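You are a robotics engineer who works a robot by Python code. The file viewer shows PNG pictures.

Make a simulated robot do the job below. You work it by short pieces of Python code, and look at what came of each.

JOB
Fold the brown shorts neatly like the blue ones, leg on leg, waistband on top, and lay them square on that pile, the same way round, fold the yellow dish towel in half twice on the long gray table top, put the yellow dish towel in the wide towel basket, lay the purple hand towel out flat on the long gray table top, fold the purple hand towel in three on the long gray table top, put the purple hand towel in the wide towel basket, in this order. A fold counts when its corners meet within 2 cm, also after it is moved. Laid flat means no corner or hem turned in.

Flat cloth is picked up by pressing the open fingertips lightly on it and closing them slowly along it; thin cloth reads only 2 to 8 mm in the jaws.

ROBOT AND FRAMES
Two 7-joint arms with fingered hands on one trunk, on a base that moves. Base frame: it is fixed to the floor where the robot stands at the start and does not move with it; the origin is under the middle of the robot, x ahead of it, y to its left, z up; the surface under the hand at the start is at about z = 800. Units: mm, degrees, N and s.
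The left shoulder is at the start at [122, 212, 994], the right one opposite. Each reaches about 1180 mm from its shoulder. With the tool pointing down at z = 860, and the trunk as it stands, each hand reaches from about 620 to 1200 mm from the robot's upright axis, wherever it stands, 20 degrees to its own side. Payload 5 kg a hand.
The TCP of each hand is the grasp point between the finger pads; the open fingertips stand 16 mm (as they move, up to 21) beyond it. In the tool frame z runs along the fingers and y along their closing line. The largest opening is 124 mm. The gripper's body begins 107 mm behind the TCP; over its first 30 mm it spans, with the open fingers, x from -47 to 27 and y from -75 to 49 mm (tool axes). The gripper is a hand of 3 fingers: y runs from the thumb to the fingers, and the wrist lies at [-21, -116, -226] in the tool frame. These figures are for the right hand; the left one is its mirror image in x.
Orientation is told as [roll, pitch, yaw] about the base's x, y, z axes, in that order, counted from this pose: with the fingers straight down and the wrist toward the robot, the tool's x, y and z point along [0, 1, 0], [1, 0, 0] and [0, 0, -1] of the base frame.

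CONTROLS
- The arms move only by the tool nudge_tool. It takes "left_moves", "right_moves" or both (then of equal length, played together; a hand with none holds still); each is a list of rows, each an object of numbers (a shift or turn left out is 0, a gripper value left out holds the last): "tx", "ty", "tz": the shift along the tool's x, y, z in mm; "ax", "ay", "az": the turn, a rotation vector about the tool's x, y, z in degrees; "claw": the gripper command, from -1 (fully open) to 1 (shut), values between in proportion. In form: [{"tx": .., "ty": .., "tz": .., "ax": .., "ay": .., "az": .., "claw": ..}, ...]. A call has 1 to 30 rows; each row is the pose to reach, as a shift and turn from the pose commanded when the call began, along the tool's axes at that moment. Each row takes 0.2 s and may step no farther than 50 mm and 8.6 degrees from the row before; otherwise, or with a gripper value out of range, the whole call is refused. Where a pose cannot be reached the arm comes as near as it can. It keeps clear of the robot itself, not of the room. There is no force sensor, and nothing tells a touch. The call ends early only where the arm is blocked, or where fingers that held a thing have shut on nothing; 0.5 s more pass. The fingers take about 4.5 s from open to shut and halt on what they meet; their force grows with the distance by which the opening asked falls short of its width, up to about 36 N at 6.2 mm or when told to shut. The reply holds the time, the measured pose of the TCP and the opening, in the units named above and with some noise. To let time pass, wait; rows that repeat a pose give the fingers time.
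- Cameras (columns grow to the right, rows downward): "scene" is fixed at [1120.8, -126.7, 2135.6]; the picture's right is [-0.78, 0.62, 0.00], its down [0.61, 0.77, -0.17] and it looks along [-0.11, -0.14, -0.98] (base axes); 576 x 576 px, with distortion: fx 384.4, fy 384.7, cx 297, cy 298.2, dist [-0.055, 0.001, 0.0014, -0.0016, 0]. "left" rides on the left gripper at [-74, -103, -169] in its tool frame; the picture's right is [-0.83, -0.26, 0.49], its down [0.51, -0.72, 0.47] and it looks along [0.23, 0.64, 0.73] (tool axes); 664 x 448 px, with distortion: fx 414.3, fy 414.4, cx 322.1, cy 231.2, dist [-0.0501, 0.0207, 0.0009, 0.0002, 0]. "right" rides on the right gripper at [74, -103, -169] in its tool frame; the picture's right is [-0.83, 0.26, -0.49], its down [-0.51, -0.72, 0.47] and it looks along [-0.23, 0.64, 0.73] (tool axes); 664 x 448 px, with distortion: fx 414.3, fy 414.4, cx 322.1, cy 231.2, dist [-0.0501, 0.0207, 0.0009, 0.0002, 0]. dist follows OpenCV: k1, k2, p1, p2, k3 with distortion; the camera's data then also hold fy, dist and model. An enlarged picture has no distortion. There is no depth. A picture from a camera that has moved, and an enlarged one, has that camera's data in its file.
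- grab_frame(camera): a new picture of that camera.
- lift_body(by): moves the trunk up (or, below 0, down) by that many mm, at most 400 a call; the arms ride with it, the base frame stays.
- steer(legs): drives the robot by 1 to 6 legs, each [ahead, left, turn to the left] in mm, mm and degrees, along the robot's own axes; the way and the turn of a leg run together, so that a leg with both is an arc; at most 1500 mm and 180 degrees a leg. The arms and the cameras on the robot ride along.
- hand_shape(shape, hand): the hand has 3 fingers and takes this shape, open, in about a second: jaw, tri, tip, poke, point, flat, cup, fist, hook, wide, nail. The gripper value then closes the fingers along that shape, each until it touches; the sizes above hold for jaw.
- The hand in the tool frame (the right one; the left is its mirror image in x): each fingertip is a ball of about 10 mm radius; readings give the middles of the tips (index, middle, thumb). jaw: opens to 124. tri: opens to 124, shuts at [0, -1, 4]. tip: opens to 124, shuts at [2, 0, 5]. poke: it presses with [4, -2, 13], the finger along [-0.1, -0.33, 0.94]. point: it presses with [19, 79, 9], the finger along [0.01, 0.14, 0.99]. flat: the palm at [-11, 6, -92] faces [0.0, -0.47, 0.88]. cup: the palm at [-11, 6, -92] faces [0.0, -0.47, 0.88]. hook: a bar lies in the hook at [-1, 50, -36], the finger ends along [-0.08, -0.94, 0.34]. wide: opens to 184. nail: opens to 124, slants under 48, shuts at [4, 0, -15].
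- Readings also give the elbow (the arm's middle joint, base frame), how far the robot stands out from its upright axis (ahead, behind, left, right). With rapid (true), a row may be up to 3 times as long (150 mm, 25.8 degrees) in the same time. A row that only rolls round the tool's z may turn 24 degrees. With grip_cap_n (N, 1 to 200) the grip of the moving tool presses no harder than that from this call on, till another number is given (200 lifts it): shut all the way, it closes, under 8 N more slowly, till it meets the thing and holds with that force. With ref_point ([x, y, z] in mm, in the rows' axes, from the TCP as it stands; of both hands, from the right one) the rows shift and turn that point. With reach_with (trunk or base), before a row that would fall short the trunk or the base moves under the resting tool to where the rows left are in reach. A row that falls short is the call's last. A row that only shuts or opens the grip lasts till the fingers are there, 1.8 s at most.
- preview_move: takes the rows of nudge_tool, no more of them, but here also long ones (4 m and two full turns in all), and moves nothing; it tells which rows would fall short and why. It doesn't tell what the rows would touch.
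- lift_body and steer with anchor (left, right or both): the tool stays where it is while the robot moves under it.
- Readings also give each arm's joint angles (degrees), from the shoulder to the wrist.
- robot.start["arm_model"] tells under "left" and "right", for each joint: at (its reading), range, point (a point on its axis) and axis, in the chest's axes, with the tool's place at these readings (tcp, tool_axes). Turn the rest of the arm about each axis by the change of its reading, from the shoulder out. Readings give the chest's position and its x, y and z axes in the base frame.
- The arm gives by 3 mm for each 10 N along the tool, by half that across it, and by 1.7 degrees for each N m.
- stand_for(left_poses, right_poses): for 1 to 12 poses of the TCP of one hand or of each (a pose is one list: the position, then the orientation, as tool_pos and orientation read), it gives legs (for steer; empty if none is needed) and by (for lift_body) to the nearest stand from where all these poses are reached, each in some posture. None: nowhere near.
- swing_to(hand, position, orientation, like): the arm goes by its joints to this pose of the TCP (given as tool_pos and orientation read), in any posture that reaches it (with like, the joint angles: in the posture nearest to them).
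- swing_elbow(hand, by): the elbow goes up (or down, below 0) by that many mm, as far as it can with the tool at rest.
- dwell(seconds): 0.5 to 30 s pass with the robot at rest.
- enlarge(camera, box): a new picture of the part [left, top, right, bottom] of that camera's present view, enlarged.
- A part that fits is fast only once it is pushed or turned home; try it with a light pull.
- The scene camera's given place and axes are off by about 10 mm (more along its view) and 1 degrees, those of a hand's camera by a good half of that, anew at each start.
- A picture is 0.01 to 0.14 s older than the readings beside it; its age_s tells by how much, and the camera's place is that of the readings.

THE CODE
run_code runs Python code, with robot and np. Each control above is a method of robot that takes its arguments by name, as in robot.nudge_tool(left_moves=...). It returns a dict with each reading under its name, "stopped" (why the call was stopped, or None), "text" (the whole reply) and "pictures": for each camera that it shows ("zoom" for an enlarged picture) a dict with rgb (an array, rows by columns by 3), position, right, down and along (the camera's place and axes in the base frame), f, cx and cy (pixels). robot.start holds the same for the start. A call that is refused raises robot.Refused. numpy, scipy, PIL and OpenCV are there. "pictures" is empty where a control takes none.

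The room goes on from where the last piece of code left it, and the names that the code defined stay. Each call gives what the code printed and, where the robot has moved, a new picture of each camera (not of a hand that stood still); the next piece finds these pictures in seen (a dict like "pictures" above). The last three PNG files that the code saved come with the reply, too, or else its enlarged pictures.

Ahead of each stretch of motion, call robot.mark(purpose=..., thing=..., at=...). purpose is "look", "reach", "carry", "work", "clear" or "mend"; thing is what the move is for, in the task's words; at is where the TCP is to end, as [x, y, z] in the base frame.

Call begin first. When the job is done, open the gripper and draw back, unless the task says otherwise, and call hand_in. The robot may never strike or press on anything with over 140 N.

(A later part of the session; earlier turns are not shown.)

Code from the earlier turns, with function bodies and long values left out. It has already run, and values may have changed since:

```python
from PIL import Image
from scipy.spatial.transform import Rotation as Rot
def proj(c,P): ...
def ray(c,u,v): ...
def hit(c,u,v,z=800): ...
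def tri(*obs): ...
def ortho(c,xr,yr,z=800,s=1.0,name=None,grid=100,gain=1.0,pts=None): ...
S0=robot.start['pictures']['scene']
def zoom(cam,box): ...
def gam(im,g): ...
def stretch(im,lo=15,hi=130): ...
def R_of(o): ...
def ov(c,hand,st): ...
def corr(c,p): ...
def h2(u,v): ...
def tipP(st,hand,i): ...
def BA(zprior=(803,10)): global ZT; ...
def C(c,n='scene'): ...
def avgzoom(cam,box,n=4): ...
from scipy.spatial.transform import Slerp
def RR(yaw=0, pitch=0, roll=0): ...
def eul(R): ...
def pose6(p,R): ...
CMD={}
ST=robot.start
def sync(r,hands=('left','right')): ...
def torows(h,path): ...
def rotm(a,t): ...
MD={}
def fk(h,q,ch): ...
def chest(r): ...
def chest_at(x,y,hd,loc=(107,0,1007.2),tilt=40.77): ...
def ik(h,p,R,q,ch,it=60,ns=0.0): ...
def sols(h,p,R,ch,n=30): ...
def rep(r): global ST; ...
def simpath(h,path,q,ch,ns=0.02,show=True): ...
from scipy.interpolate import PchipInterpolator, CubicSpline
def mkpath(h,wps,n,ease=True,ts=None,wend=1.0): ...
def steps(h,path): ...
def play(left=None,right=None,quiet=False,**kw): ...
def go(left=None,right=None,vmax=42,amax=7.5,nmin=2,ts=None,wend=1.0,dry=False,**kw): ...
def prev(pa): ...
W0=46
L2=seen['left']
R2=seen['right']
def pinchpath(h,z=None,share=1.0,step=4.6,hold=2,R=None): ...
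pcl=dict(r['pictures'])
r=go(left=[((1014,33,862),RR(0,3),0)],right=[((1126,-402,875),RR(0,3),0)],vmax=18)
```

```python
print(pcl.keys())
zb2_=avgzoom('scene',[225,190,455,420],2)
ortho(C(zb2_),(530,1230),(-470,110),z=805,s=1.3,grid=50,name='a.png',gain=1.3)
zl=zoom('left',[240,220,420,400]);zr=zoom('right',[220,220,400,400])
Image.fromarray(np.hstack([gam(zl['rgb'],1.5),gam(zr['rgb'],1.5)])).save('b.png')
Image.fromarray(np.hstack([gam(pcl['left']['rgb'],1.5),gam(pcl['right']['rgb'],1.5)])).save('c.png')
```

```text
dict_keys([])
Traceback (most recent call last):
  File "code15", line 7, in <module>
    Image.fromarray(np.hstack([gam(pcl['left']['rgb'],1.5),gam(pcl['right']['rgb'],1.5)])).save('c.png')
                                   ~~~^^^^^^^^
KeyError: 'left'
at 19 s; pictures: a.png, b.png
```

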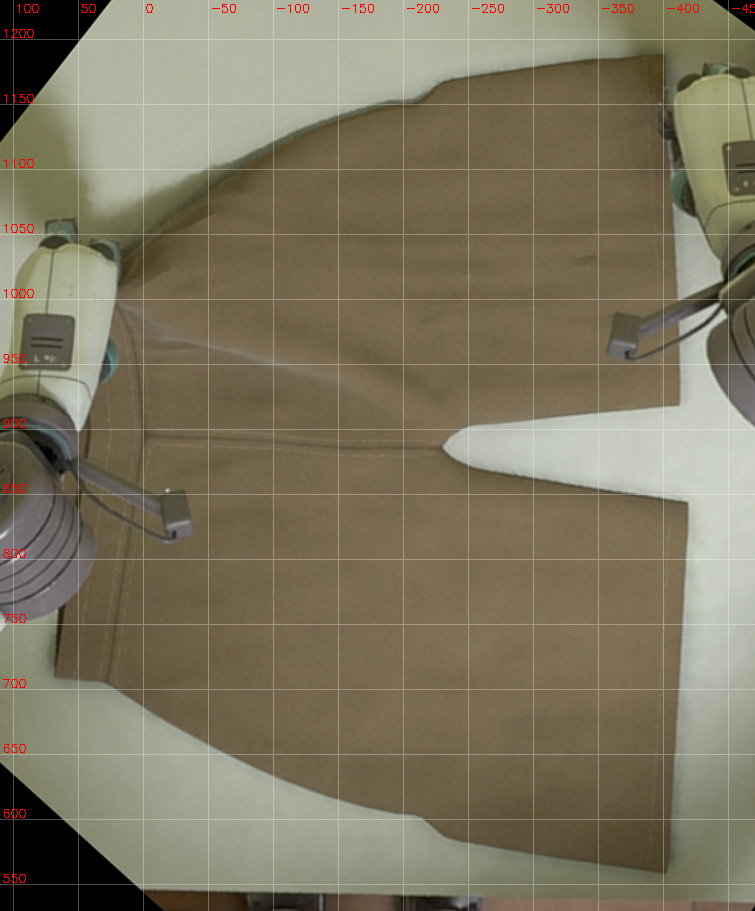

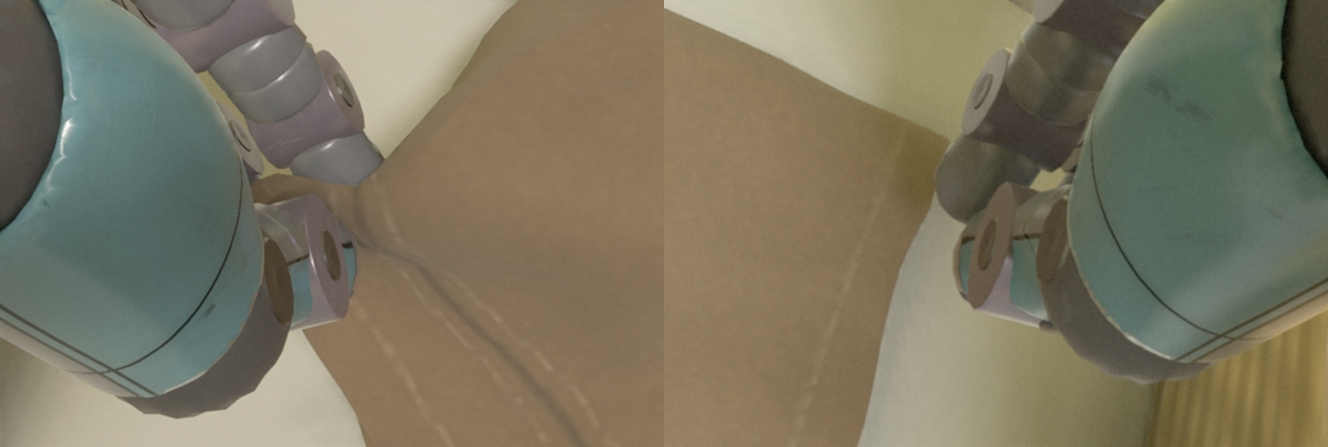

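```python
robot.mark(purpose='mend',thing='brown shorts',at=[1138,-374,812])
pa=mkpath('right',[((1138,-374,830),RR(0,1.5),54)],10)
pa+= [(np.array([1138,-374,z]),RR(0,1.5),54) for z in (820,814,811.5)]
r=play(right=pa)
za=zoom('right',[200,200,420,420])
r=play(right=pinchpath('right',811.5,share=0.6))
zb_=zoom('right',[200,200,420,420])
Image.fromarray(np.hstack([gam(za['rgb'],1.6),gam(zb_['rgb'],1.6)])).save('b.png')
```

```text
{"right joints allow a turn about the tool's z of": [110.0, -30.0]}
t 22.2 stopped None
left [1013.3, 33.4, 863.5] [0.0, -2.9, -0.4] w 0.7 err [-0.7  0.4  1.5] q [99.1, 51.5, -91.0, 103.2, 40.1, -58.4, 66.8] el [600.1, 380.0, 1173.1] tips [[-10.9, 10.7, 4.8], [16.1, 10.5, 4.6], [3.2, -1.8, -0.1]]
right [1137.6, -372.2, 816.1] [0.2, -1.4, -0.1] w 53.5 err [-0.4  1.8  4.6] q [91.7, 36.1, -79.5, 76.8, -136.7, 54.7, -128.6] el [660.9, -648.0, 1108.1] tips [[8.5, 37.5, 5.2], [-16.0, 37.7, 4.7], [-0.9, -36.8, 2.7]]
base [215.6, -182.5, -0.4] chest [266.4, -182.3, 1272.1] [0.9061, -0.0022, -0.4231] [-456.0, 107.0]
{"right joints allow a turn about the tool's z of": [120.0, -30.0]}
t 26.0 stopped None
left [1013.5, 34.2, 863.8] [0.0, -3.0, -0.4] w 0.6 err [-0.5  1.2  1.8] q [99.1, 51.5, -91.0, 103.2, 40.2, -58.3, 66.7] el [599.1, 381.0, 1173.1] tips [[-10.9, 10.7, 4.8], [16.1, 10.5, 4.6], [3.2, -1.8, -0.1]]
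right [1122.7, -371.7, 814.3] [0.2, -1.6, -0.1] w 4.1 err [-0.3  2.3  2.8] q [91.0, 37.6, -79.6, 79.9, -138.0, 55.4, -126.7] el [652.9, -659.1, 1106.0] tips [[13.1, 8.7, 3.0], [-15.9, 10.9, 2.6], [2.1, 0.0, 0.2]]
base [215.6, -182.5, -0.4] chest [266.4, -182.1, 1272.1] [0.906, -0.0021, -0.4232] [-456.0, 107.0]
at 26 s; pictures: scene, right, b.png
```

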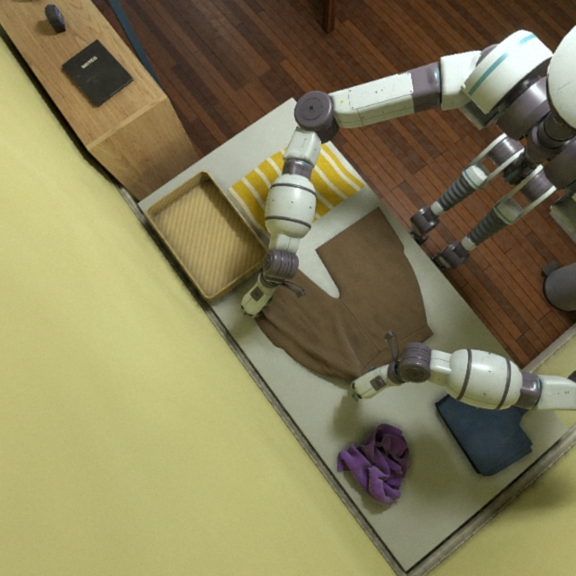

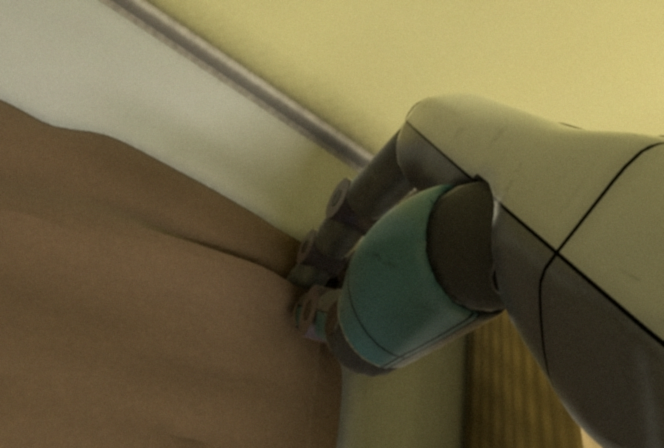

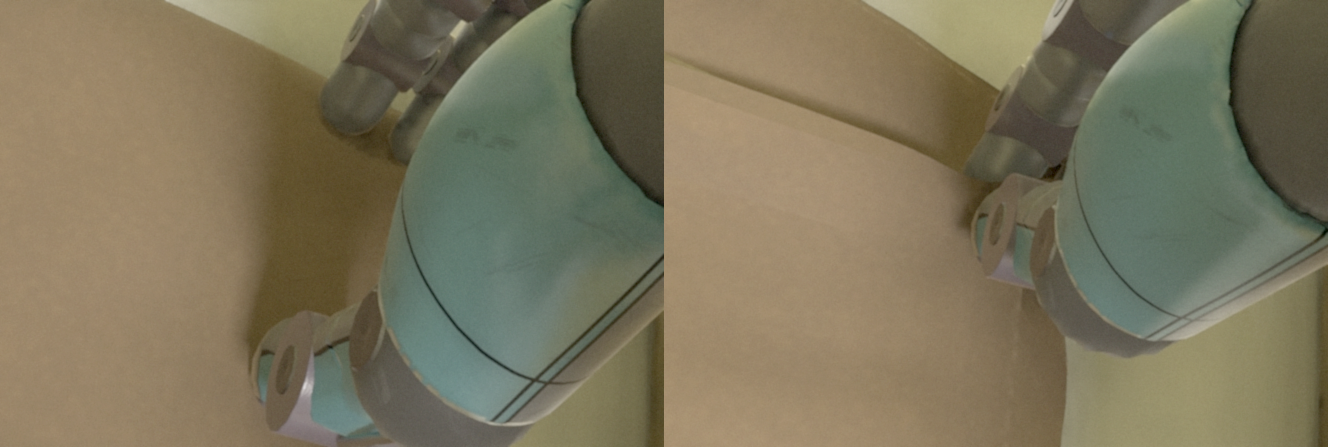

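```python
robot.mark(purpose='work',thing='brown shorts',at=[952,-376,1000])
r=go(left=[((990,33,874),RR(0,7),0),((960,33,895),RR(0,12),0)],right=[((1050,-375,905),RR(0,7),0),((952,-376,1000),RR(0,12),0)],vmax=30,ts=[.45,1])
def view(xr,yr,z=805,s=1.3,name='a.png',gain=1.3,n=1,grid=50,pts=None,zmax=None):
    P=np.array([[x,y,z] for x in xr for y in yr]);uv=proj(C(S0),P)
    lo=np.clip(uv.min(0),0,576);hi=np.clip(uv.max(0),0,576)
    zz=C(avgzoom('scene',[int(lo[0]),int(lo[1]),int(hi[0]),int(hi[1])],n))
    ortho(zz,xr,yr,z=z,s=s,grid=grid,name=name,gain=gain,pts=pts);return zz
v=view((530,1230),(-470,110))
```

```text
{"left joints allow a turn about the tool's z of": [50.0, -110.0], "right joints allow a turn about the tool's z of": [300.0, -40.0]}
t 29.6 stopped None
left [960.1, 34.6, 896.7] [0.1, -12.0, -0.3] w 0.6 err [0.1 1.6 1.7] q [96.7, 58.2, -89.9, 117.1, 26.1, -61.5, 76.7] el [555.1, 415.9, 1174.0] tips [[-10.9, 10.7, 4.8], [16.1, 10.5, 4.6], [3.2, -1.8, -0.1]]
right [951.6, -374.1, 1001.5] [0.0, -11.9, -0.1] w 2.2 err [-0.4  1.9  1.5] q [95.3, 56.4, -75.2, 121.8, -145.0, 73.2, -111.1] el [563.0, -774.1, 1172.9] tips [[10.1, 12.2, 5.1], [-14.9, 8.7, 4.1], [2.3, -3.1, 1.6]]
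base [215.6, -182.5, -0.4] chest [267.1, -182.1, 1271.7] [0.9057, -0.0022, -0.4239] [-456.0, 107.0]
at 30 s; pictures: scene, right, left, a.png
```

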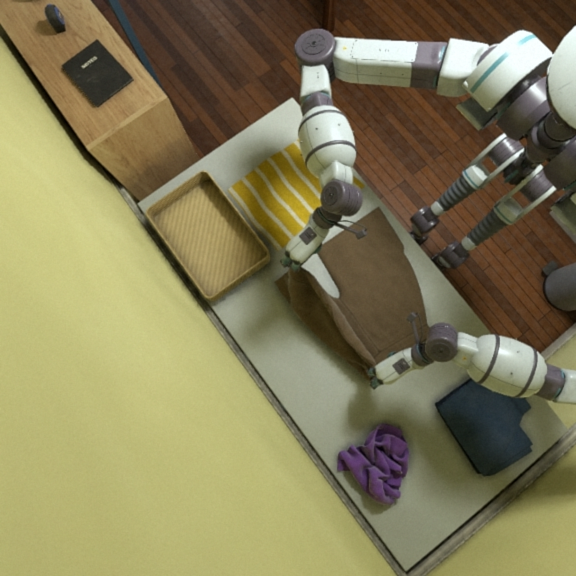

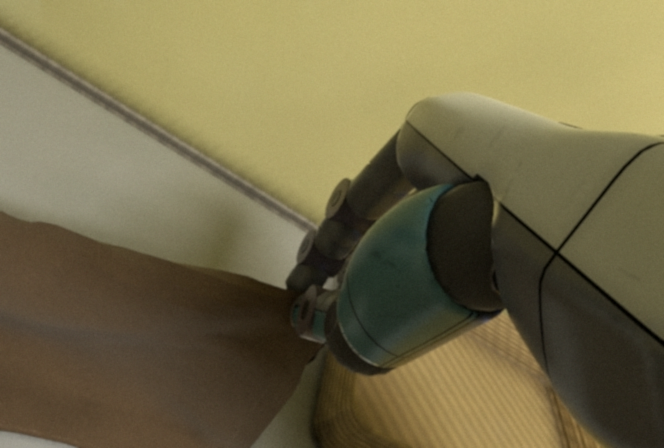

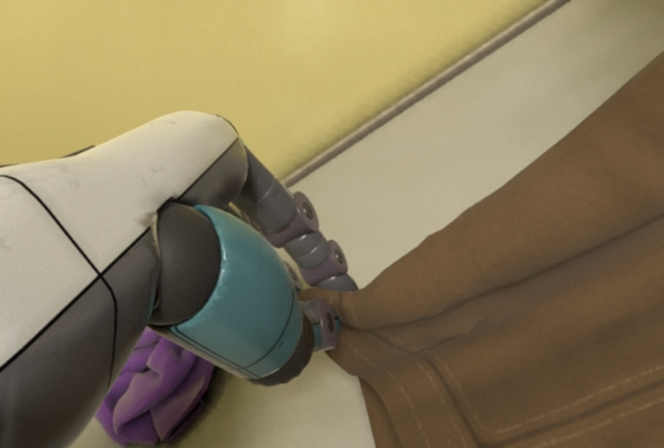

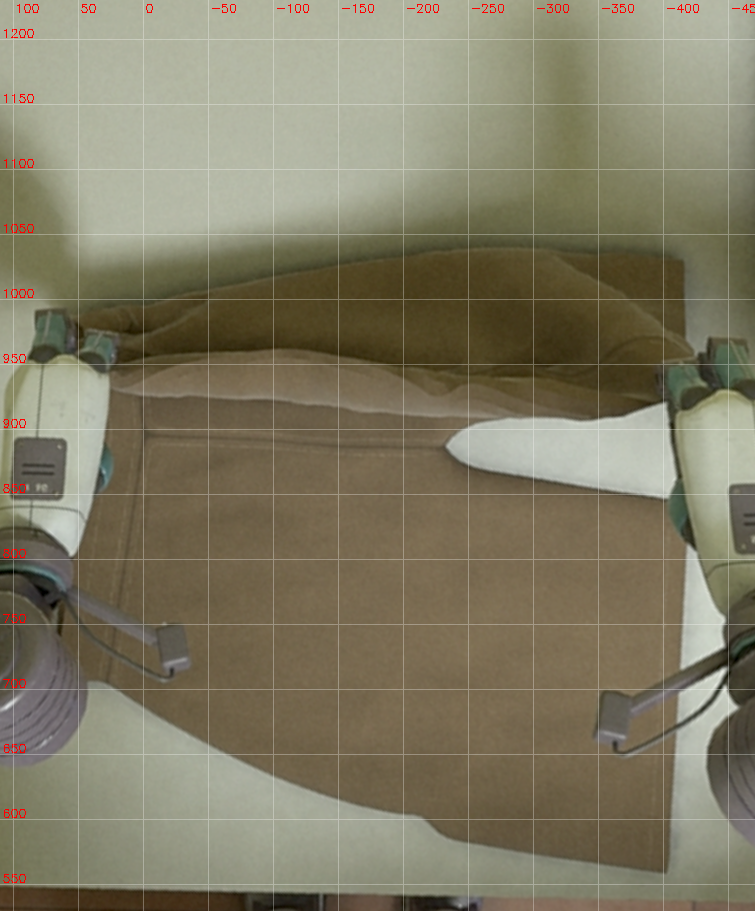

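```python
a=avgzoom('scene',[255,240,345,330],2);b=avgzoom('scene',[320,310,410,400],2)
Image.fromarray(np.hstack([stretch(a['rgb'],10,150),stretch(b['rgb'],10,150)])).save('a.png')
zl=zoom('left',[270,240,500,448]);zr=zoom('right',[150,230,400,448])
Image.fromarray(np.hstack([stretch(zl['rgb'],10,150),stretch(zr['rgb'],10,130)])).save('b.png')
```

```text
at 31 s; pictures: a.png, b.png
```

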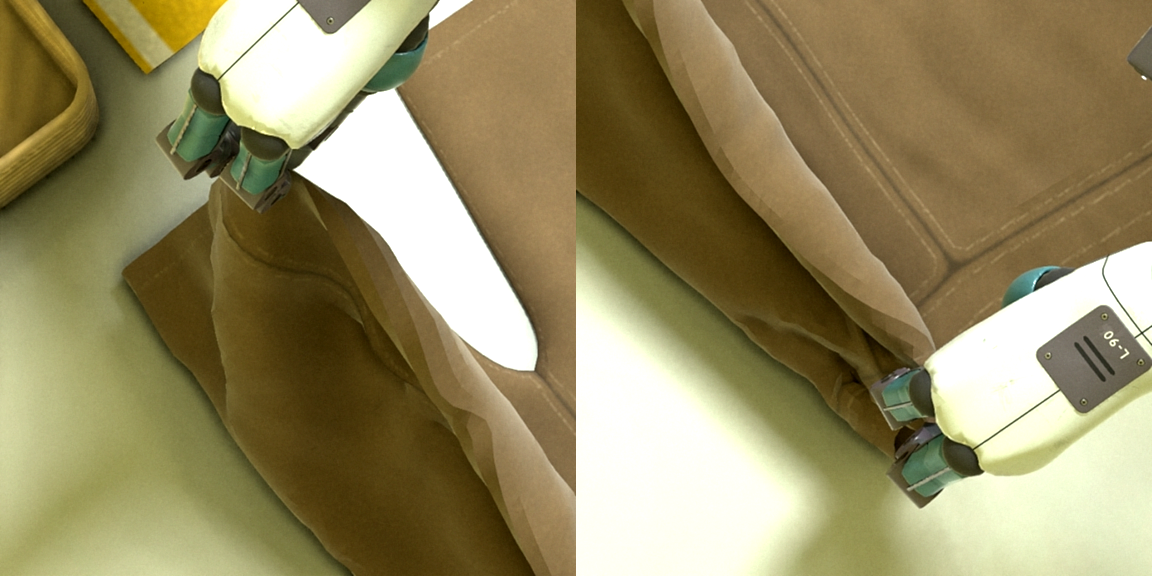

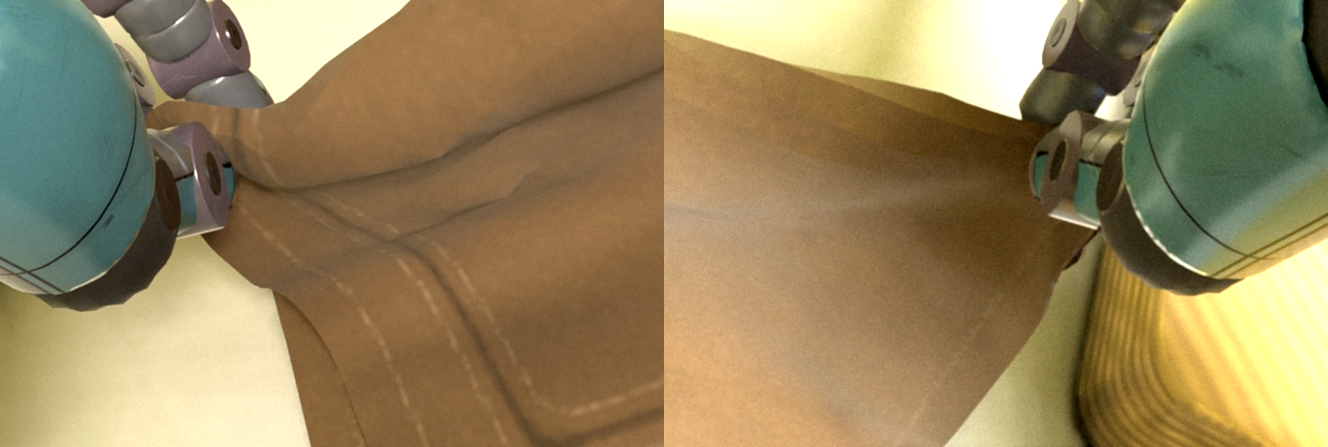

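```python
robot.mark(purpose='work',thing='brown shorts',at=[655,-378,837])
r=robot.steer(legs=[[-125,0,0]]);sync(r);rep(r)
pa=go(left=[((810,35,868),RR(0,28),0),((785,36,837),RR(0,42),0)],right=[((735,-377,922),RR(0,28),0),((655,-378,837),RR(0,42),0)],vmax=28,ts=[.5,1],dry=True)
prev(pa)
r=play(pa['left'],pa['right'])
v=view((530,1030),(-470,110),s=1.6,z=810)
```

```text
t 33.0 stopped None
left [833.1, 34.4, 896.1] [0.1, -11.9, -0.3] w 0.6 err [0. 0. 0.] q [96.7, 58.1, -89.9, 117.1, 26.1, -61.5, 76.7] el [428.0, 415.9, 1174.2] tips [[-10.9, 10.7, 4.8], [16.1, 10.5, 4.6], [3.2, -1.8, -0.1]]
right [824.8, -374.5, 1000.7] [0.1, -12.0, -0.1] w 1.9 err [0. 0. 0.] q [95.3, 56.5, -75.2, 121.9, -145.0, 73.1, -111.1] el [434.9, -774.1, 1173.0] tips [[10.7, 11.2, 5.4], [-14.9, 8.9, 3.0], [2.3, -3.1, 1.6]]
base [92.5, -183.2, -0.1] chest [140.7, -182.1, 1271.9] [0.9055, -0.0021, -0.4244] [-456.0, 107.0]
11 rows: [('right hand would fall short', 'row 4, 5, 6, 7, 8, 9, 10, 11 (row 4: joint 5 at its end (1 is at the shoulder); short by 14.0 mm and 2.0 degrees; another posture of the arm reaches the last pose; with reach_with the robot looks for a place from which the rows are in reach)')]
{'right hand out of reach, approached as far as the arm can': 'row 4 (row 4: joint 5 at its end (1 is at the shoulder); short by 14.0 mm and 2.0 degrees)', "left joints allow a turn about the tool's z of": [70.0, -100.0], "right joints allow a turn about the tool's z of": [300.0, -60.0]}
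t 35.7 stopped None
left [818.5, 34.2, 878.2] [-0.1, -22.4, -0.2] w 0.6 err [33.5 -1.8 41.2] q [89.4, 60.0, -89.6, 120.9, 6.1, -60.9, 86.8] el [403.0, 425.0, 1146.8] tips [[-10.9, 10.7, 4.8], [16.1, 10.5, 4.6], [3.2, -1.8, -0.1]]
right [774.8, -376.9, 959.2] [0.1, -20.5, 0.0] w 1.9 err [119.8   1.1 122.2] q [99.2, 61.6, -91.6, 130.7, -163.7, 69.5, -95.0] el [404.9, -797.9, 1190.9] tips [[10.7, 11.2, 5.4], [-15.2, 8.8, 3.5], [2.3, -3.1, 1.6]]
base [92.4, -183.2, -0.1] chest [139.6, -182.1, 1272.0] [0.9057, -0.0022, -0.4238] [-456.0, 107.0]
at 36 s; pictures: scene, right, left, a.png
```

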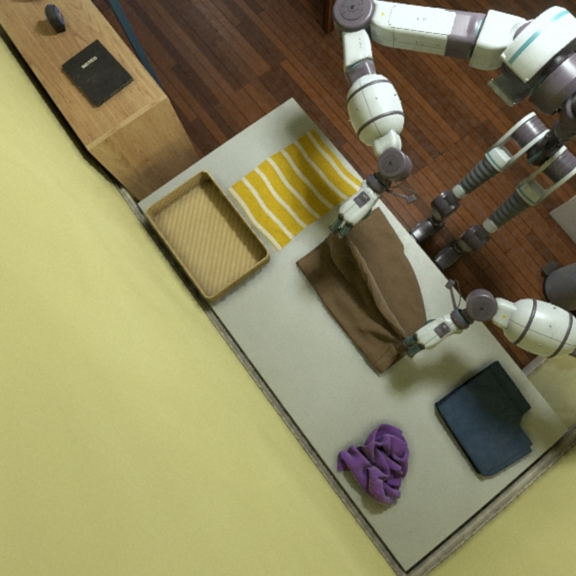

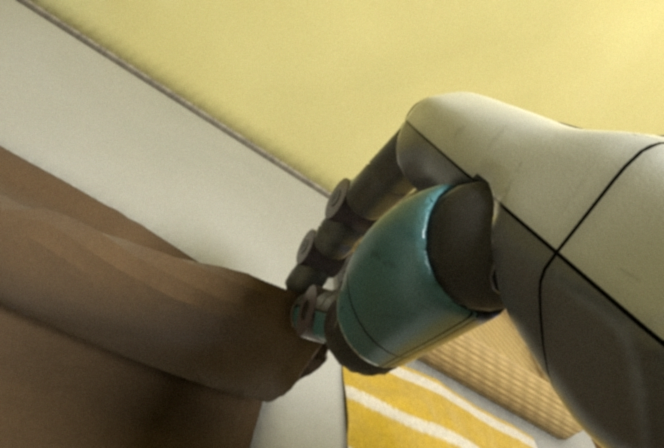

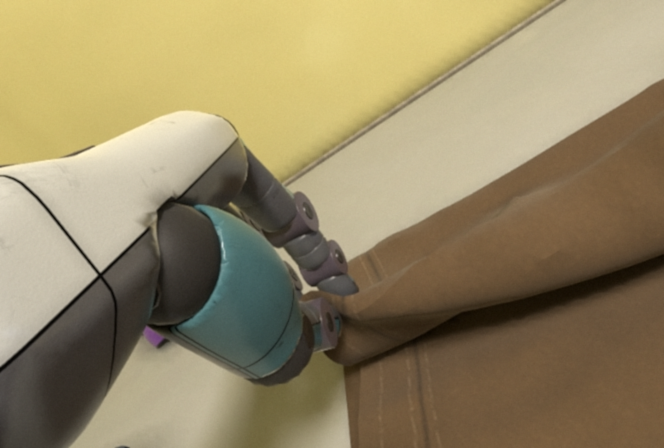

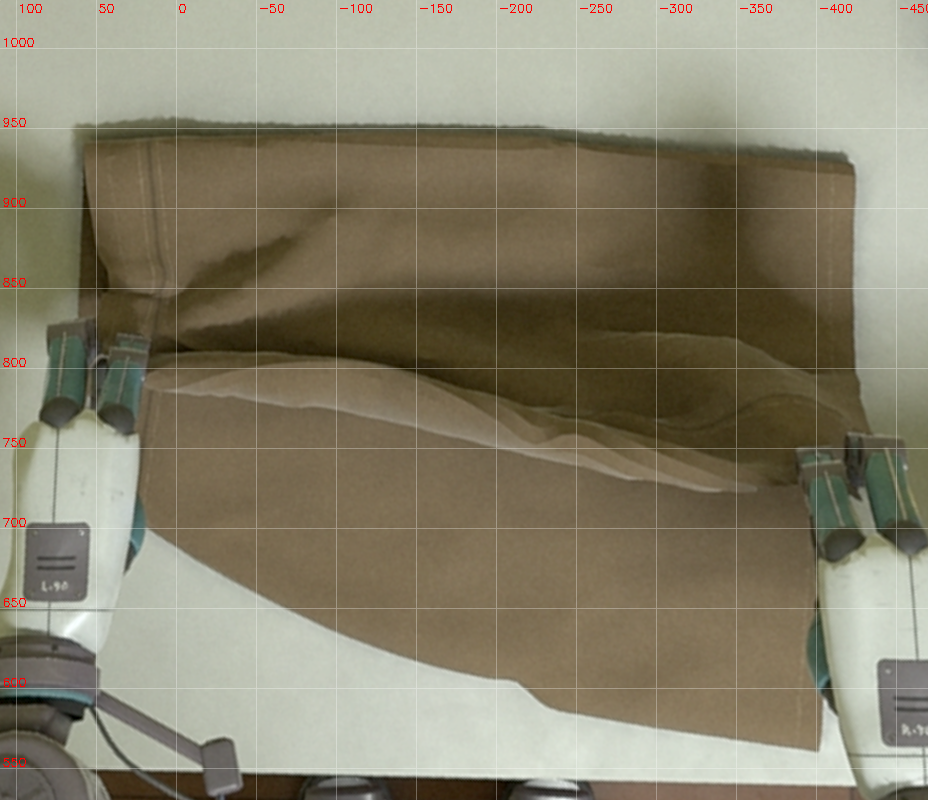

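```python
sync(ST);ch=chest(ST)
def ik(h,p,R,q,ch,it=80,ns=0.0):
    q=np.array(q,float);rg=MD[h]['rg'];mid=rg.mean(1);hw=(rg[:,1]-rg[:,0])/2;p=np.array(p,float)
    for k in range(it):
        P,Rr,pts,axs=fk(h,q,ch)
        e=np.concatenate([(p-P)/300,Rot.from_matrix(R@Rr.T).as_rotvec()])
        if np.abs(e).max()<5e-4 and (not ns or k>4):break
        J=np.vstack([np.cross(axs,P-pts).T/300,axs.T]);W=np.ones(7)
        for _ in range(3):
            Jw=J*W;dq=W*(Jw.T@np.linalg.solve(Jw@Jw.T+1e-3*np.eye(6),e))
            if ns:
                g=-((q-mid)/hw)**7*ns;N=np.eye(7)-np.linalg.pinv(Jw)@Jw;dq=dq+W*(N@g)
            bad=((q<=rg[:,0]+1.01)&(dq<0))|((q>=rg[:,1]-1.01)&(dq>0))
            if not bad.any():break
            W[bad]=0
        s=max(1,np.abs(dq).max()/0.2);q=np.clip(q+np.degrees(dq)/s,rg[:,0]+1,rg[:,1]-1)
    P,Rr,pts,axs=fk(h,q,ch)
    return q,np.linalg.norm(P-p),np.degrees(np.linalg.norm(Rot.from_matrix(R@Rr.T).as_rotvec())),pts
for yaw,pit,rol in [(0,42,0),(0,20,0),(0,10,0),(20,35,0),(-20,35,0),(0,35,-20),(0,35,20),(-20,35,-20)]:
    q,e,ea,pts=ik('right',(655,-378,837),RR(yaw,pit,rol),ST['right_joint angles'],ch);print(yaw,pit,rol,q.round(),round(e),round(ea),pts[3].round())
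    pa=go(right=[((655,-378,837),RR(yaw,pit,rol),0)],vmax=28,dry=True);prev(pa)
```

```text
0 42 0 [   1.   18.    2.  133. -163.   30. -171.] 28 12 [   4. -544.  834.]
8 rows: [('right hand would fall short', 'row 1, 2, 3, 4, 5, 6, 7, 8 (row 1: joint 5 at its end (1 is at the shoulder); short by 11.0 mm and 2.0 degrees; another posture of the arm reaches the last pose; with reach_with the robot looks for a place from which the rows are in reach)')]
0 20 0 [  13.   16.    1.  136. -163.   66. -171.] 20 8 [  92. -530.  808.]
8 rows: [('right hand would fall short', 'row 1, 2, 3, 4, 5, 6, 7, 8 (row 1: joint 5 at its end (1 is at the shoulder); short by 5.0 mm and 1.0 degrees; another posture of the arm reaches the last pose; with reach_with the robot looks for a place from which the rows are in reach)')]
0 10 0 [  88.   64.  -93.  135. -163.   72.  -94.] 8 3 [ 372. -808. 1150.]
8 rows: [('right hand would fall short', 'row 3, 4, 5, 6, 7, 8 (row 3: joint 5 at its end (1 is at the shoulder); short by 14.0 mm and 0.0 degrees; another posture of the arm reaches the last pose; with reach_with the robot looks for a place from which the rows are in reach)')]
20 35 0 [   5.   33.   -5.  133. -161.   34. -170.] 0 0 [  53. -648.  870.]
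8 rows: [('right hand would fall short', 'row 1, 2, 3, 4, 5, 6, 7, 8 (row 1: joint 5 at its end (1 is at the shoulder); short by 10.0 mm and 2.0 degrees; another posture of the arm reaches the last pose; with reach_with the robot looks for a place from which the rows are in reach)')]
-20 35 0 [ 120.   24. -146.  134. -163.  113.  -29.] 19 6 [ 603. -571. 1271.]
8 rows: [('right hand would fall short', 'row 1, 2, 3, 4, 5, 6, 7, 8 (row 1: joint 5 at its end (1 is at the shoulder); short by 10.0 mm and 2.0 degrees; another posture of the arm reaches the last pose; with reach_with the robot looks for a place from which the rows are in reach)')]
0 35 -20 [ 120.   21. -146.  133. -163.  114.  -46.] 25 8 [ 610. -551. 1276.]
8 rows: [('right hand would fall short', 'row 1, 2, 3, 4, 5, 6, 7, 8 (row 1: joint 5 at its end (1 is at the shoulder); short by 10.0 mm and 2.0 degrees; another posture of the arm reaches the last pose; with reach_with the robot looks for a place from which the rows are in reach)')]
0 35 20 [   3.   25.   -1.  132. -159.   32. -160.] 0 0 [  26. -596.  849.]
8 rows: [('right hand would fall short', 'row 1, 2, 3, 4, 5, 6, 7, 8 (row 1: joint 5 at its end (1 is at the shoulder); short by 10.0 mm and 2.0 degrees; another posture of the arm reaches the last pose; with reach_with the robot looks for a place from which the rows are in reach)')]
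-20 35 -20 [ 122.   18. -146.  129. -147.  114.  -34.] 9 3 [ 619. -522. 1287.]
8 rows: [('right hand would fall short', 'row 1, 2, 3, 8 (row 1: joint 5 at its end (1 is at the shoulder); short by 10.0 mm and 2.0 degrees; another posture of the arm reaches the last pose; with reach_with the robot looks for a place from which the rows are in reach)')]
at 36 s; pictures: scene
```

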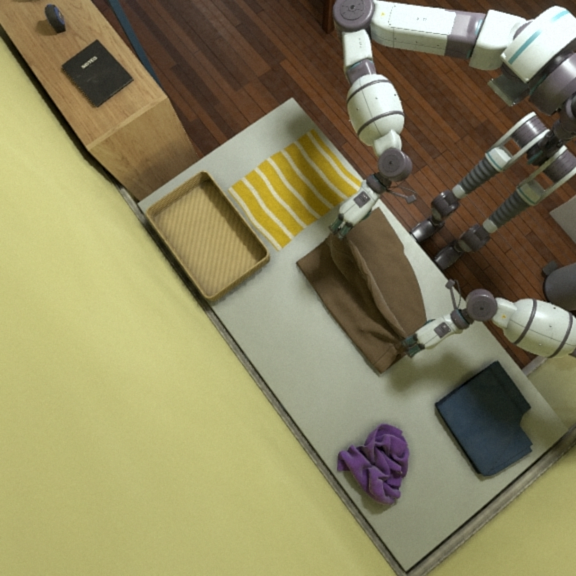

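```python
print(robot.preview_move(left_moves=[{}],right_moves=[{}])['text'])
for h in CMD: print(h,[tipP(ST,h,i).round(1) for i in range(3)])
def chest_h(x,y,hd,lift): # lift relative to the start
    f=lift/270
    return chest_at(x,y,hd,loc=(107+(49-107)*f,0,1007.2+265*f),tilt=40.77+(25.05-40.77)*f)
for bx,lf in [(92,150),(92,100),(0,270),(-60,270),(0,200),(0,150),(-60,150)]:
    c=chest_h(bx,-183,0,lf);q=np.array(ST['right_joint angles'])
    q,e,ea,pts=ik('right',CMD['right'][0],CMD['right'][1],q,c,ns=0.03);s=str(q.round())
    for f in (.33,.66,1):
        q,e,ea,pts=ik('right',CMD['right'][0]*(1-f)+f*np.array((655,-378,837)),RR(0,20+15*f),q,c,ns=0.03)
    print(bx,lf,s,q.round(),round(e),round(ea),pts[3].round())
```

```text
every row is in reach
left fingertips at the last pose, as now bent (base frame): [[830.0, 23.0, 878.0], [830.0, 51.0, 878.0], [816.0, 37.0, 878.0]]
right fingertips at the last pose, as now bent (base frame): [[787.0, -366.0, 959.0], [784.0, -392.0, 959.0], [772.0, -375.0, 957.0]]
left [array([830.2,  23.3, 877.9]), array([830. ,  50.3, 877.9]), array([816.8,  37.4, 877.6])]
right [array([ 787.2, -366.2,  958.1]), array([ 784.3, -392.1,  959. ]), array([ 772.5, -374.6,  956.6])]
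92 150 [ 114.   64.  -83.  137. -149.   77. -101.] [  17.   17.    5.  143. -163.   55. -171.] 45 9 [ 103. -533.  692.]
92 100 [ 120.   64.  -78.  138. -142.   80. -104.] [  27.   16.    4.  143. -163.   62. -171.] 79 8 [ 169. -530.  634.]
0 270 [ 101.   56.  -91.  118. -160.   63.  -99.] [  16.   18.   -1.  125. -163.   44. -171.] 23 10 [  33. -544.  809.]
-60 270 [ 102.   52.  -91.  109. -157.   59. -102.] [  24.   18.   -4.  118. -163.   44. -171.] 21 10 [  34. -544.  808.]
0 200 [ 109.   58.  -87.  122. -152.   68. -103.] [  23.   17.    1.  133. -163.   54. -171.] 22 10 [  66. -538.  736.]
0 150 [ 115.   59.  -83.  124. -147.   71. -106.] [  29.   16.    2.  138. -163.   62. -171.] 22 9 [ 101. -532.  684.]
-60 150 [ 115.   55.  -84.  115. -146.   67. -109.] [  36.   17.   -0.  131. -163.   61. -171.] 20 9 [  98. -535.  690.]
at 36 s; pictures: scene
```

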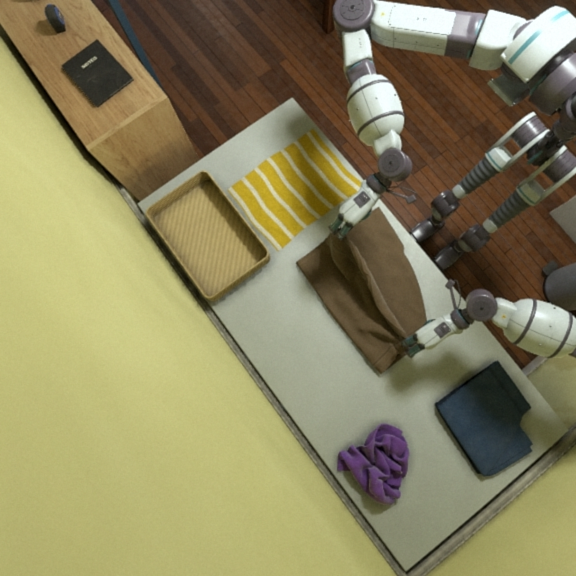

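```python
def wrap(a): return (a+180)%360-180
def ang_about(a,u,v):
    u=u-a*(a@u);v=v-a*(a@v);return np.arctan2(a@np.cross(u,v),u@v)
def sph(ax,Rt):
    # angles t with rot(ax0,t0)rot(ax1,t1)rot(ax2,t2)=Rt (two solutions)
    a,b,c=ax;q=Rt@c;ab=a@b;d=1-ab*ab
    al=(a@q-ab*(b@c))/d;be=(b@c-ab*(a@q))/d;n=np.cross(a,b)
    g2=(1-al*al-be*be-2*al*be*ab)/(n@n);g=np.sqrt(max(g2,0));out=[]
    for s in (g,-g):
        z=al*a+be*b+s*n;t1=ang_about(b,c,z);t0=ang_about(a,z,q)
        Rm=(rotm(a,t0)@rotm(b,t1)).T@Rt;u=np.cross(c,b);out.append(np.degrees([t0,t1,ang_about(c,u,Rm@u)]))
    return out
def aik(h,p,R,ch,sw):
    """sw: elbow swivel in degrees, 0 = straight out sideways, + = up"""
    m=MD[h];S=m['pt'][1];E0=m['pt'][3];W0=m['pt'][5]
    pc=ch[1].T@(np.array(p,float)-ch[0]);Rc=ch[1].T@R;Rt=Rc@m['T'].T
    W=pc+Rt@(W0-m['tcp']);D=np.linalg.norm(W-S)
    a4=m['ax'][3];u=S-E0;v=W0-E0;ua=u-a4*(a4@u);va=v-a4*(a4@v);dd=D*D-(a4@(u-v))**2
    cs=(ua@ua+va@va-dd)/2/np.linalg.norm(ua)/np.linalg.norm(va)
    if abs(cs)>1: return []
    t0=ang_about(a4,va,ua);cand=[wrap(np.degrees(t0+s*np.arccos(cs))+m['at'][3]) for s in (1,-1)];q4=max(cand)
    R4=rotm(a4,np.radians(q4-m['at'][3]));W1=E0+R4@v
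    def fr(d,e): d=d/np.linalg.norm(d);e=e-d*(d@e);e/=np.linalg.norm(e);return np.array([d,e,np.cross(d,e)]).T
    d=(W-S)/D;up=ch[1].T@np.array([0,0,1.]);side=np.cross(up,d)*(1 if h=='left' else -1);side/=np.linalg.norm(side);upp=up-d*(d@up);upp/=np.linalg.norm(upp)
    e=np.cos(np.radians(sw))*side+np.sin(np.radians(sw))*upp
    Rs=fr(d,e)@fr(W1-S,E0-S).T;el=ch[0]+ch[1]@(S+Rs@(E0-S));out=[]
    for a in sph(m['ax'][:3],Rs):
        qa=wrap(a+m['at'][:3])
        if qa[1]>90 and not(-66<qa[0]<170 and abs(qa[2])<147): continue
        for b in sph(m['ax'][4:],(Rs@R4).T@Rt):
            q=np.concatenate([qa,[q4],wrap(b+m['at'][4:])])
            out.append((q,min((q-m['rg'][:,0]).min(),(m['rg'][:,1]-q).min()),el))
    return out
def fam(h,p,R,ch,sgn,sws=range(-90,91,15),show=True):
    res=[]
    for sw in sws:
        c=[a for a in aik(h,p,R,ch,sw) if np.sign(a[0][5])==sgn]
        if c:
            q,mg,el=max(c,key=lambda a:a[1]+(5 if a[0][1]<90 else 0));res.append((sw,q,mg,el))
            if show: print(sw,q.round(),round(mg),el.round())
    return res
fam('right',CMD['right'][0],CMD['right'][1],ch,1,range(-30,46,15))
for bx,lf in [(92,270),(92,150),(-60,270),(-60,150),(0,0),(92,0)]:
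  for pit in (10,20,30):
    c=chest_h(bx,-183,0,lf);rs=fam('right',(655,-378,837),RR(0,pit),c,1,range(-45,61,15),False)
    print(bx,lf,pit,[(a[0],int(a[1][4]),int(a[2])) for a in rs])
```

```text
-30 [  55.   50.  -39.  131. -166.   77. -124.] -2 [ 345. -744.  994.]
-15 [  72.   58.  -60.  131. -164.   74. -110.] 0 [ 373. -784. 1086.]
0 [  98.   62.  -90.  131. -164.   70.  -96.] 0 [ 404. -798. 1186.]
15 [ 123.   58. -119.  131. -164.   66.  -81.] 0 [ 435. -785. 1285.]
30 [ 140.   50. -140.  131. -165.   62.  -66.] -1 [ 464. -745. 1377.]
45 [ 150.   39. -155.  131. -168.   59.  -50.] -8 [ 489. -681. 1457.]
92 270 10 [(-45, -172, -8), (-30, -171, -7), (-15, -170, -6), (0, -169, -5), (15, -170, -6), (30, -171, -7), (45, -172, -9), (60, -175, -11)]
92 270 20 [(-45, 175, -11), (-30, 174, -10), (-15, 173, -9), (0, 173, -9), (15, 173, -9), (30, 173, -9), (45, 174, -10), (60, 176, -12)]
92 270 30 [(-45, 161, 2), (-30, 158, 5), (-15, 156, 6), (0, 156, 6), (15, 157, 6), (30, 159, 4), (45, 163, 0), (60, 168, -5)]
92 150 10 [(-45, -162, -2), (-30, -158, -2), (-15, -155, -2), (0, -154, -2), (15, -155, -2), (30, -157, -2), (45, -160, -2), (60, -166, -4)]
92 150 20 [(-45, -173, -9), (-30, -172, -8), (-15, -172, -8), (0, -172, -8), (15, -172, -8), (30, -173, -9), (45, -174, -13), (60, -176, -12)]
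92 150 30 [(-45, 173, -9), (-30, 171, -7), (-15, 170, -6), (0, 169, -6), (15, 169, -6), (30, 170, -6), (45, 172, -8), (60, 174, -10)]
-60 270 10 [(-45, -166, -2), (-30, -162, 1), (-15, -160, 3), (0, -159, 4), (15, -158, 5), (30, -160, 3), (45, -163, -3), (60, -167, -8)]
-60 270 20 [(-45, -176, -12), (-30, -175, -11), (-15, -175, -11), (0, -175, -11), (15, -175, -11), (30, -176, -12), (45, -177, -13), (60, -178, -15)]
-60 270 30 [(-45, 171, -7), (-30, 169, -5), (-15, 168, -4), (0, 168, -4), (15, 168, -4), (30, 169, -5), (45, 171, -7), (60, 173, -9)]
-60 150 10 [(-45, -158, 5), (-30, -153, 10), (-15, -149, 14), (0, -147, 16), (15, -146, 17), (30, -147, 15), (45, -151, 4), (60, -158, -7)]
-60 150 20 [(-45, -168, -4), (-30, -165, -1), (-15, -163, 0), (0, -162, 1), (15, -163, 0), (30, -164, 0), (45, -167, -7), (60, -170, -6)]
-60 150 30 [(-45, -179, -15), (-30, -179, -15), (-15, -179, -15), (0, -179, -15), (15, -179, -15), (30, -179, -15), (45, 179, -15), (60, 179, -18)]
0 0 10 [(-45, -144, 3), (-30, -137, 3), (-15, -132, 3), (0, -129, 3), (15, -127, 2), (30, -128, 3), (45, -132, 3), (60, -140, -5)]
0 0 20 [(-45, -154, 0), (-30, -149, 0), (-15, -145, 0), (0, -143, 0), (15, -143, 0), (30, -145, 0), (45, -150, 0), (60, -157, -5)]
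0 0 30 [(-45, -165, -4), (-30, -162, -4), (-15, -160, -4), (0, -160, -4), (15, -160, -4), (30, -162, -9), (45, -165, -4), (60, -170, -6)]
92 0 10 [(-45, -140, -8), (-30, -133, -8), (-15, -129, -8), (0, -127, -8), (15, -127, -8), (30, -129, -8), (45, -134, -8), (60, -144, -8)]
92 0 20 [(-45, -152, -13), (-30, -147, -13), (-15, -144, -13), (0, -143, -13), (15, -144, -13), (30, -147, -13), (45, -152, -13), (60, -159, -13)]
92 0 30 [(-45, -166, -16), (-30, -163, -16), (-15, -162, -16), (0, -161, -16), (15, -162, -16), (30, -164, -16), (45, -167, -16), (60, -171, -16)]
at 36 s; pictures: none, as the robot has not moved
```

```python
def prev(pa,verbose=True):
    n=len(next(iter(pa.values())));ix=np.unique(np.linspace(0,n-1,min(n,30)).round().astype(int))
    r=robot.preview_move(**{h+'_moves':torows(h,[p[i] for i in ix]) for h,p in pa.items()})
    ok='every row is in reach' in r['text']
    if verbose or not ok: print(n,'rows:',r['text'].split('\nleft fingertips')[0].split('\nright fingertips')[0])
    return ok
def run(pa,**kw):
    if not prev(pa,False): raise RuntimeError('preview failed')
    r=play(pa.get('left'),pa.get('right'),**kw)
    if r['stopped'] or any('out of reach' in k for k in r):
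        sync(r,list(pa));raise RuntimeError('stopped: '+r['text'][:400])
    return r
def plan(left=None,right=None,**kw): return go(left,right,dry=True,**kw)
def cat(*pas):
    return {h:sum([p[h] for p in pas],[]) for h in pas[0]}
class seq:
    """chain planned stretches without moving"""
    def __init__(s): s.save=dict(CMD);s.pa={'left':[],'right':[]};s.used=set()
    def add(s,pa):
        n=len(next(iter(pa.values())))
        for h in s.pa:
            s.pa[h]+=pa[h] if h in pa else [CMD[h]]*n
            if h in pa: s.used.add(h);p,R,w=pa[h][-1];CMD[h]=(np.array(p,float),R,w)
        return s
    def go(s,left=None,right=None,**kw): return s.add(plan(left,right,**kw))
    def done(s):
        CMD.update(s.save);return {h:s.pa[h] for h in s.pa if h in s.used}
s=seq().go(left=[((800,35,858),RR(0,30),0),((785,36,835),RR(0,38),0)],right=[((715,-377,895),RR(0,9),0),((650,-378,838),RR(0,2),0)],vmax=28,ts=[.5,1])
r=run(s.done())
v=view((530,1030),(-470,110),s=1.6,z=810)
```

```text
{"left joints allow a turn about the tool's z of": [90.0, -100.0], "right joints allow a turn about the tool's z of": [300.0, -60.0]}
t 37.8 stopped None
left [784.5, 36.0, 835.6] [0.2, -38.4, 0.0] w 0.6 err [-0.5  0.   0.6] q [77.0, 60.4, -91.3, 121.8, -27.4, -64.7, 103.3] el [369.0, 428.1, 1097.9] tips [[-10.9, 10.7, 4.8], [16.1, 10.5, 4.6], [3.2, -1.8, -0.1]]
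right [649.6, -378.2, 837.9] [0.2, -2.1, 0.1] w 1.0 err [-0.4 -0.2 -0.1] q [92.3, 63.4, -97.0, 134.8, -156.9, 71.2, -94.4] el [382.1, -806.0, 1164.1] tips [[11.0, 12.4, 5.0], [-16.0, 8.2, 2.9], [2.1, -2.1, -0.2]]
base [92.4, -183.2, -0.1] chest [139.5, -182.0, 1271.8] [0.9056, -0.0021, -0.4241] [-456.0, 107.0]
at 38 s; pictures: scene, right, left, a.png
```

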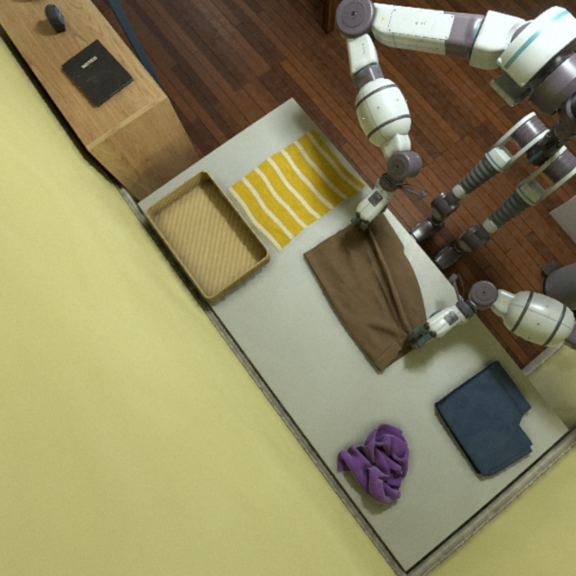

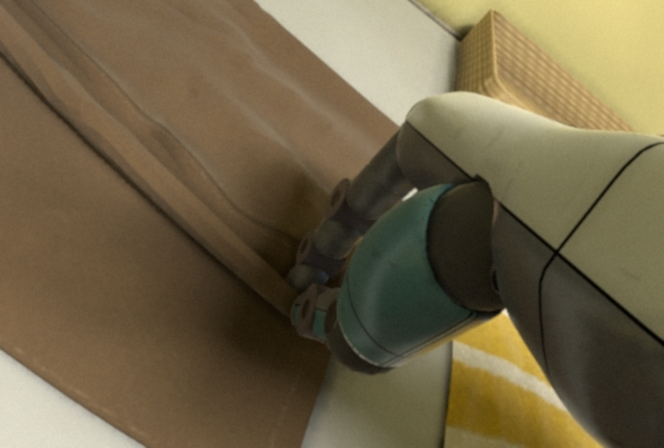

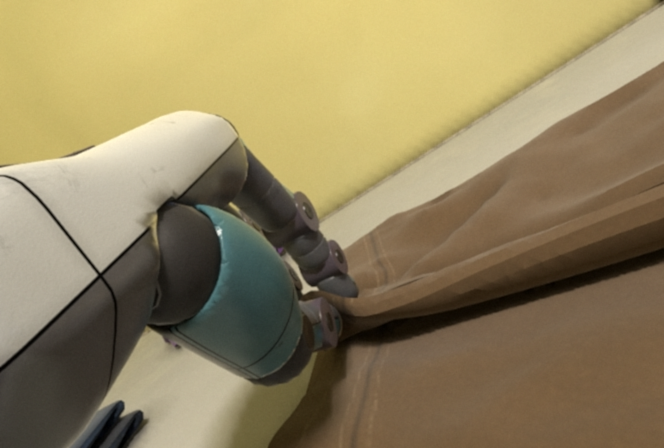

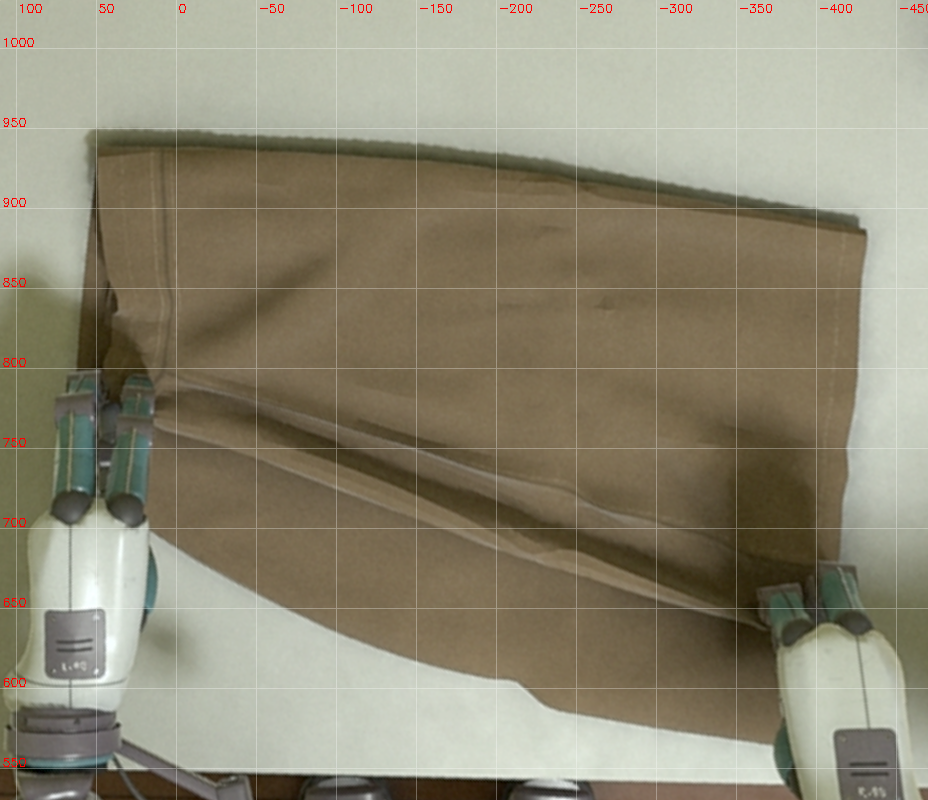

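```python
robot.mark(purpose='clear',thing='brown shorts',at=[660,-378,940])
s=seq().go(left=[((781,36,838),RR(0,38),22)],right=[((648,-378,838),RR(0,2),22)],nmin=4)
s.go(left=[((765,36,868),RR(0,30),36),((790,34,900),RR(0,2),50)],right=[((652,-378,880),RR(0,0),36),((700,-378,950),RR(0,0),50)],nmin=6)
r=run(s.done(),quiet=True)
ch=chest(r)
f=fam('right',(690,-378,925),RR(0,1.5),ch,-1,[0,-10])
robot.mark(purpose='reach',thing='brown shorts',at=[690,-378,925])
try:
    r=robot.swing_to(hand='right',position=[690,-378,925],orientation=[0,-1.5,0],like=[float(a) for a in f[1][1]])
    print(r['text'][:300]);sync(r,['right']);rep(r)
except robot.Refused as e: print('refused',e)
v=view((530,1030),(-470,110),s=1.6,z=810)
```

```text
{"left joints allow a turn about the tool's z of": [230.0, -110.0], "right joints allow a turn about the tool's z of": [300.0, -50.0]}
0 [ 99.  63. -90. 134.  37. -75.  78.] 10 [ 395. -805. 1195.]
-10 [ 80.  61. -68. 134.  36. -80.  71.] 10 [ 376. -798. 1126.]
clock: 46.8
left_tool_pos: [789.9, 34.0, 900.2]
left_orientation: [0.0, -2.2, 0.1]
left_grip_width: 48.2
left_shape: jaw
left_fingertips: [[-9.1, 35.3, 4.7], [15.4, 33.6, 5.5], [0.4, -36.1, 4.0]]
left_joint angles: [97.6, 59.1, -87.8, 119.4, 38.8, -66.9, 71.2]
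left_elbow: [423.0, 421.1, 1181.0]
righ
t 46.8 stopped None
left [789.9, 34.0, 900.2] [0.0, -2.2, 0.1] w 48.2 err [-0.1  0.   0.2] q [97.6, 59.1, -87.8, 119.4, 38.8, -66.9, 71.2] el [423.0, 421.1, 1181.0] tips [[-9.1, 35.3, 4.7], [15.4, 33.6, 5.5], [0.4, -36.1, 4.0]]
right [689.7, -378.3, 925.5] [0.1, -1.8, -0.1] w 46.8 err [0. 0. 0.] q [81.3, 61.7, -69.6, 134.1, 35.6, -79.8, 71.2] el [377.0, -798.9, 1131.0] tips [[7.7, 35.1, 5.3], [-15.5, 35.2, 5.4], [-0.8, -34.6, 4.1]]
base [92.4, -183.2, -0.1] chest [139.5, -182.1, 1271.7] [0.9056, -0.0021, -0.4242] [-456.0, 107.0]
at 47 s; pictures: scene, right, left, a.png
```

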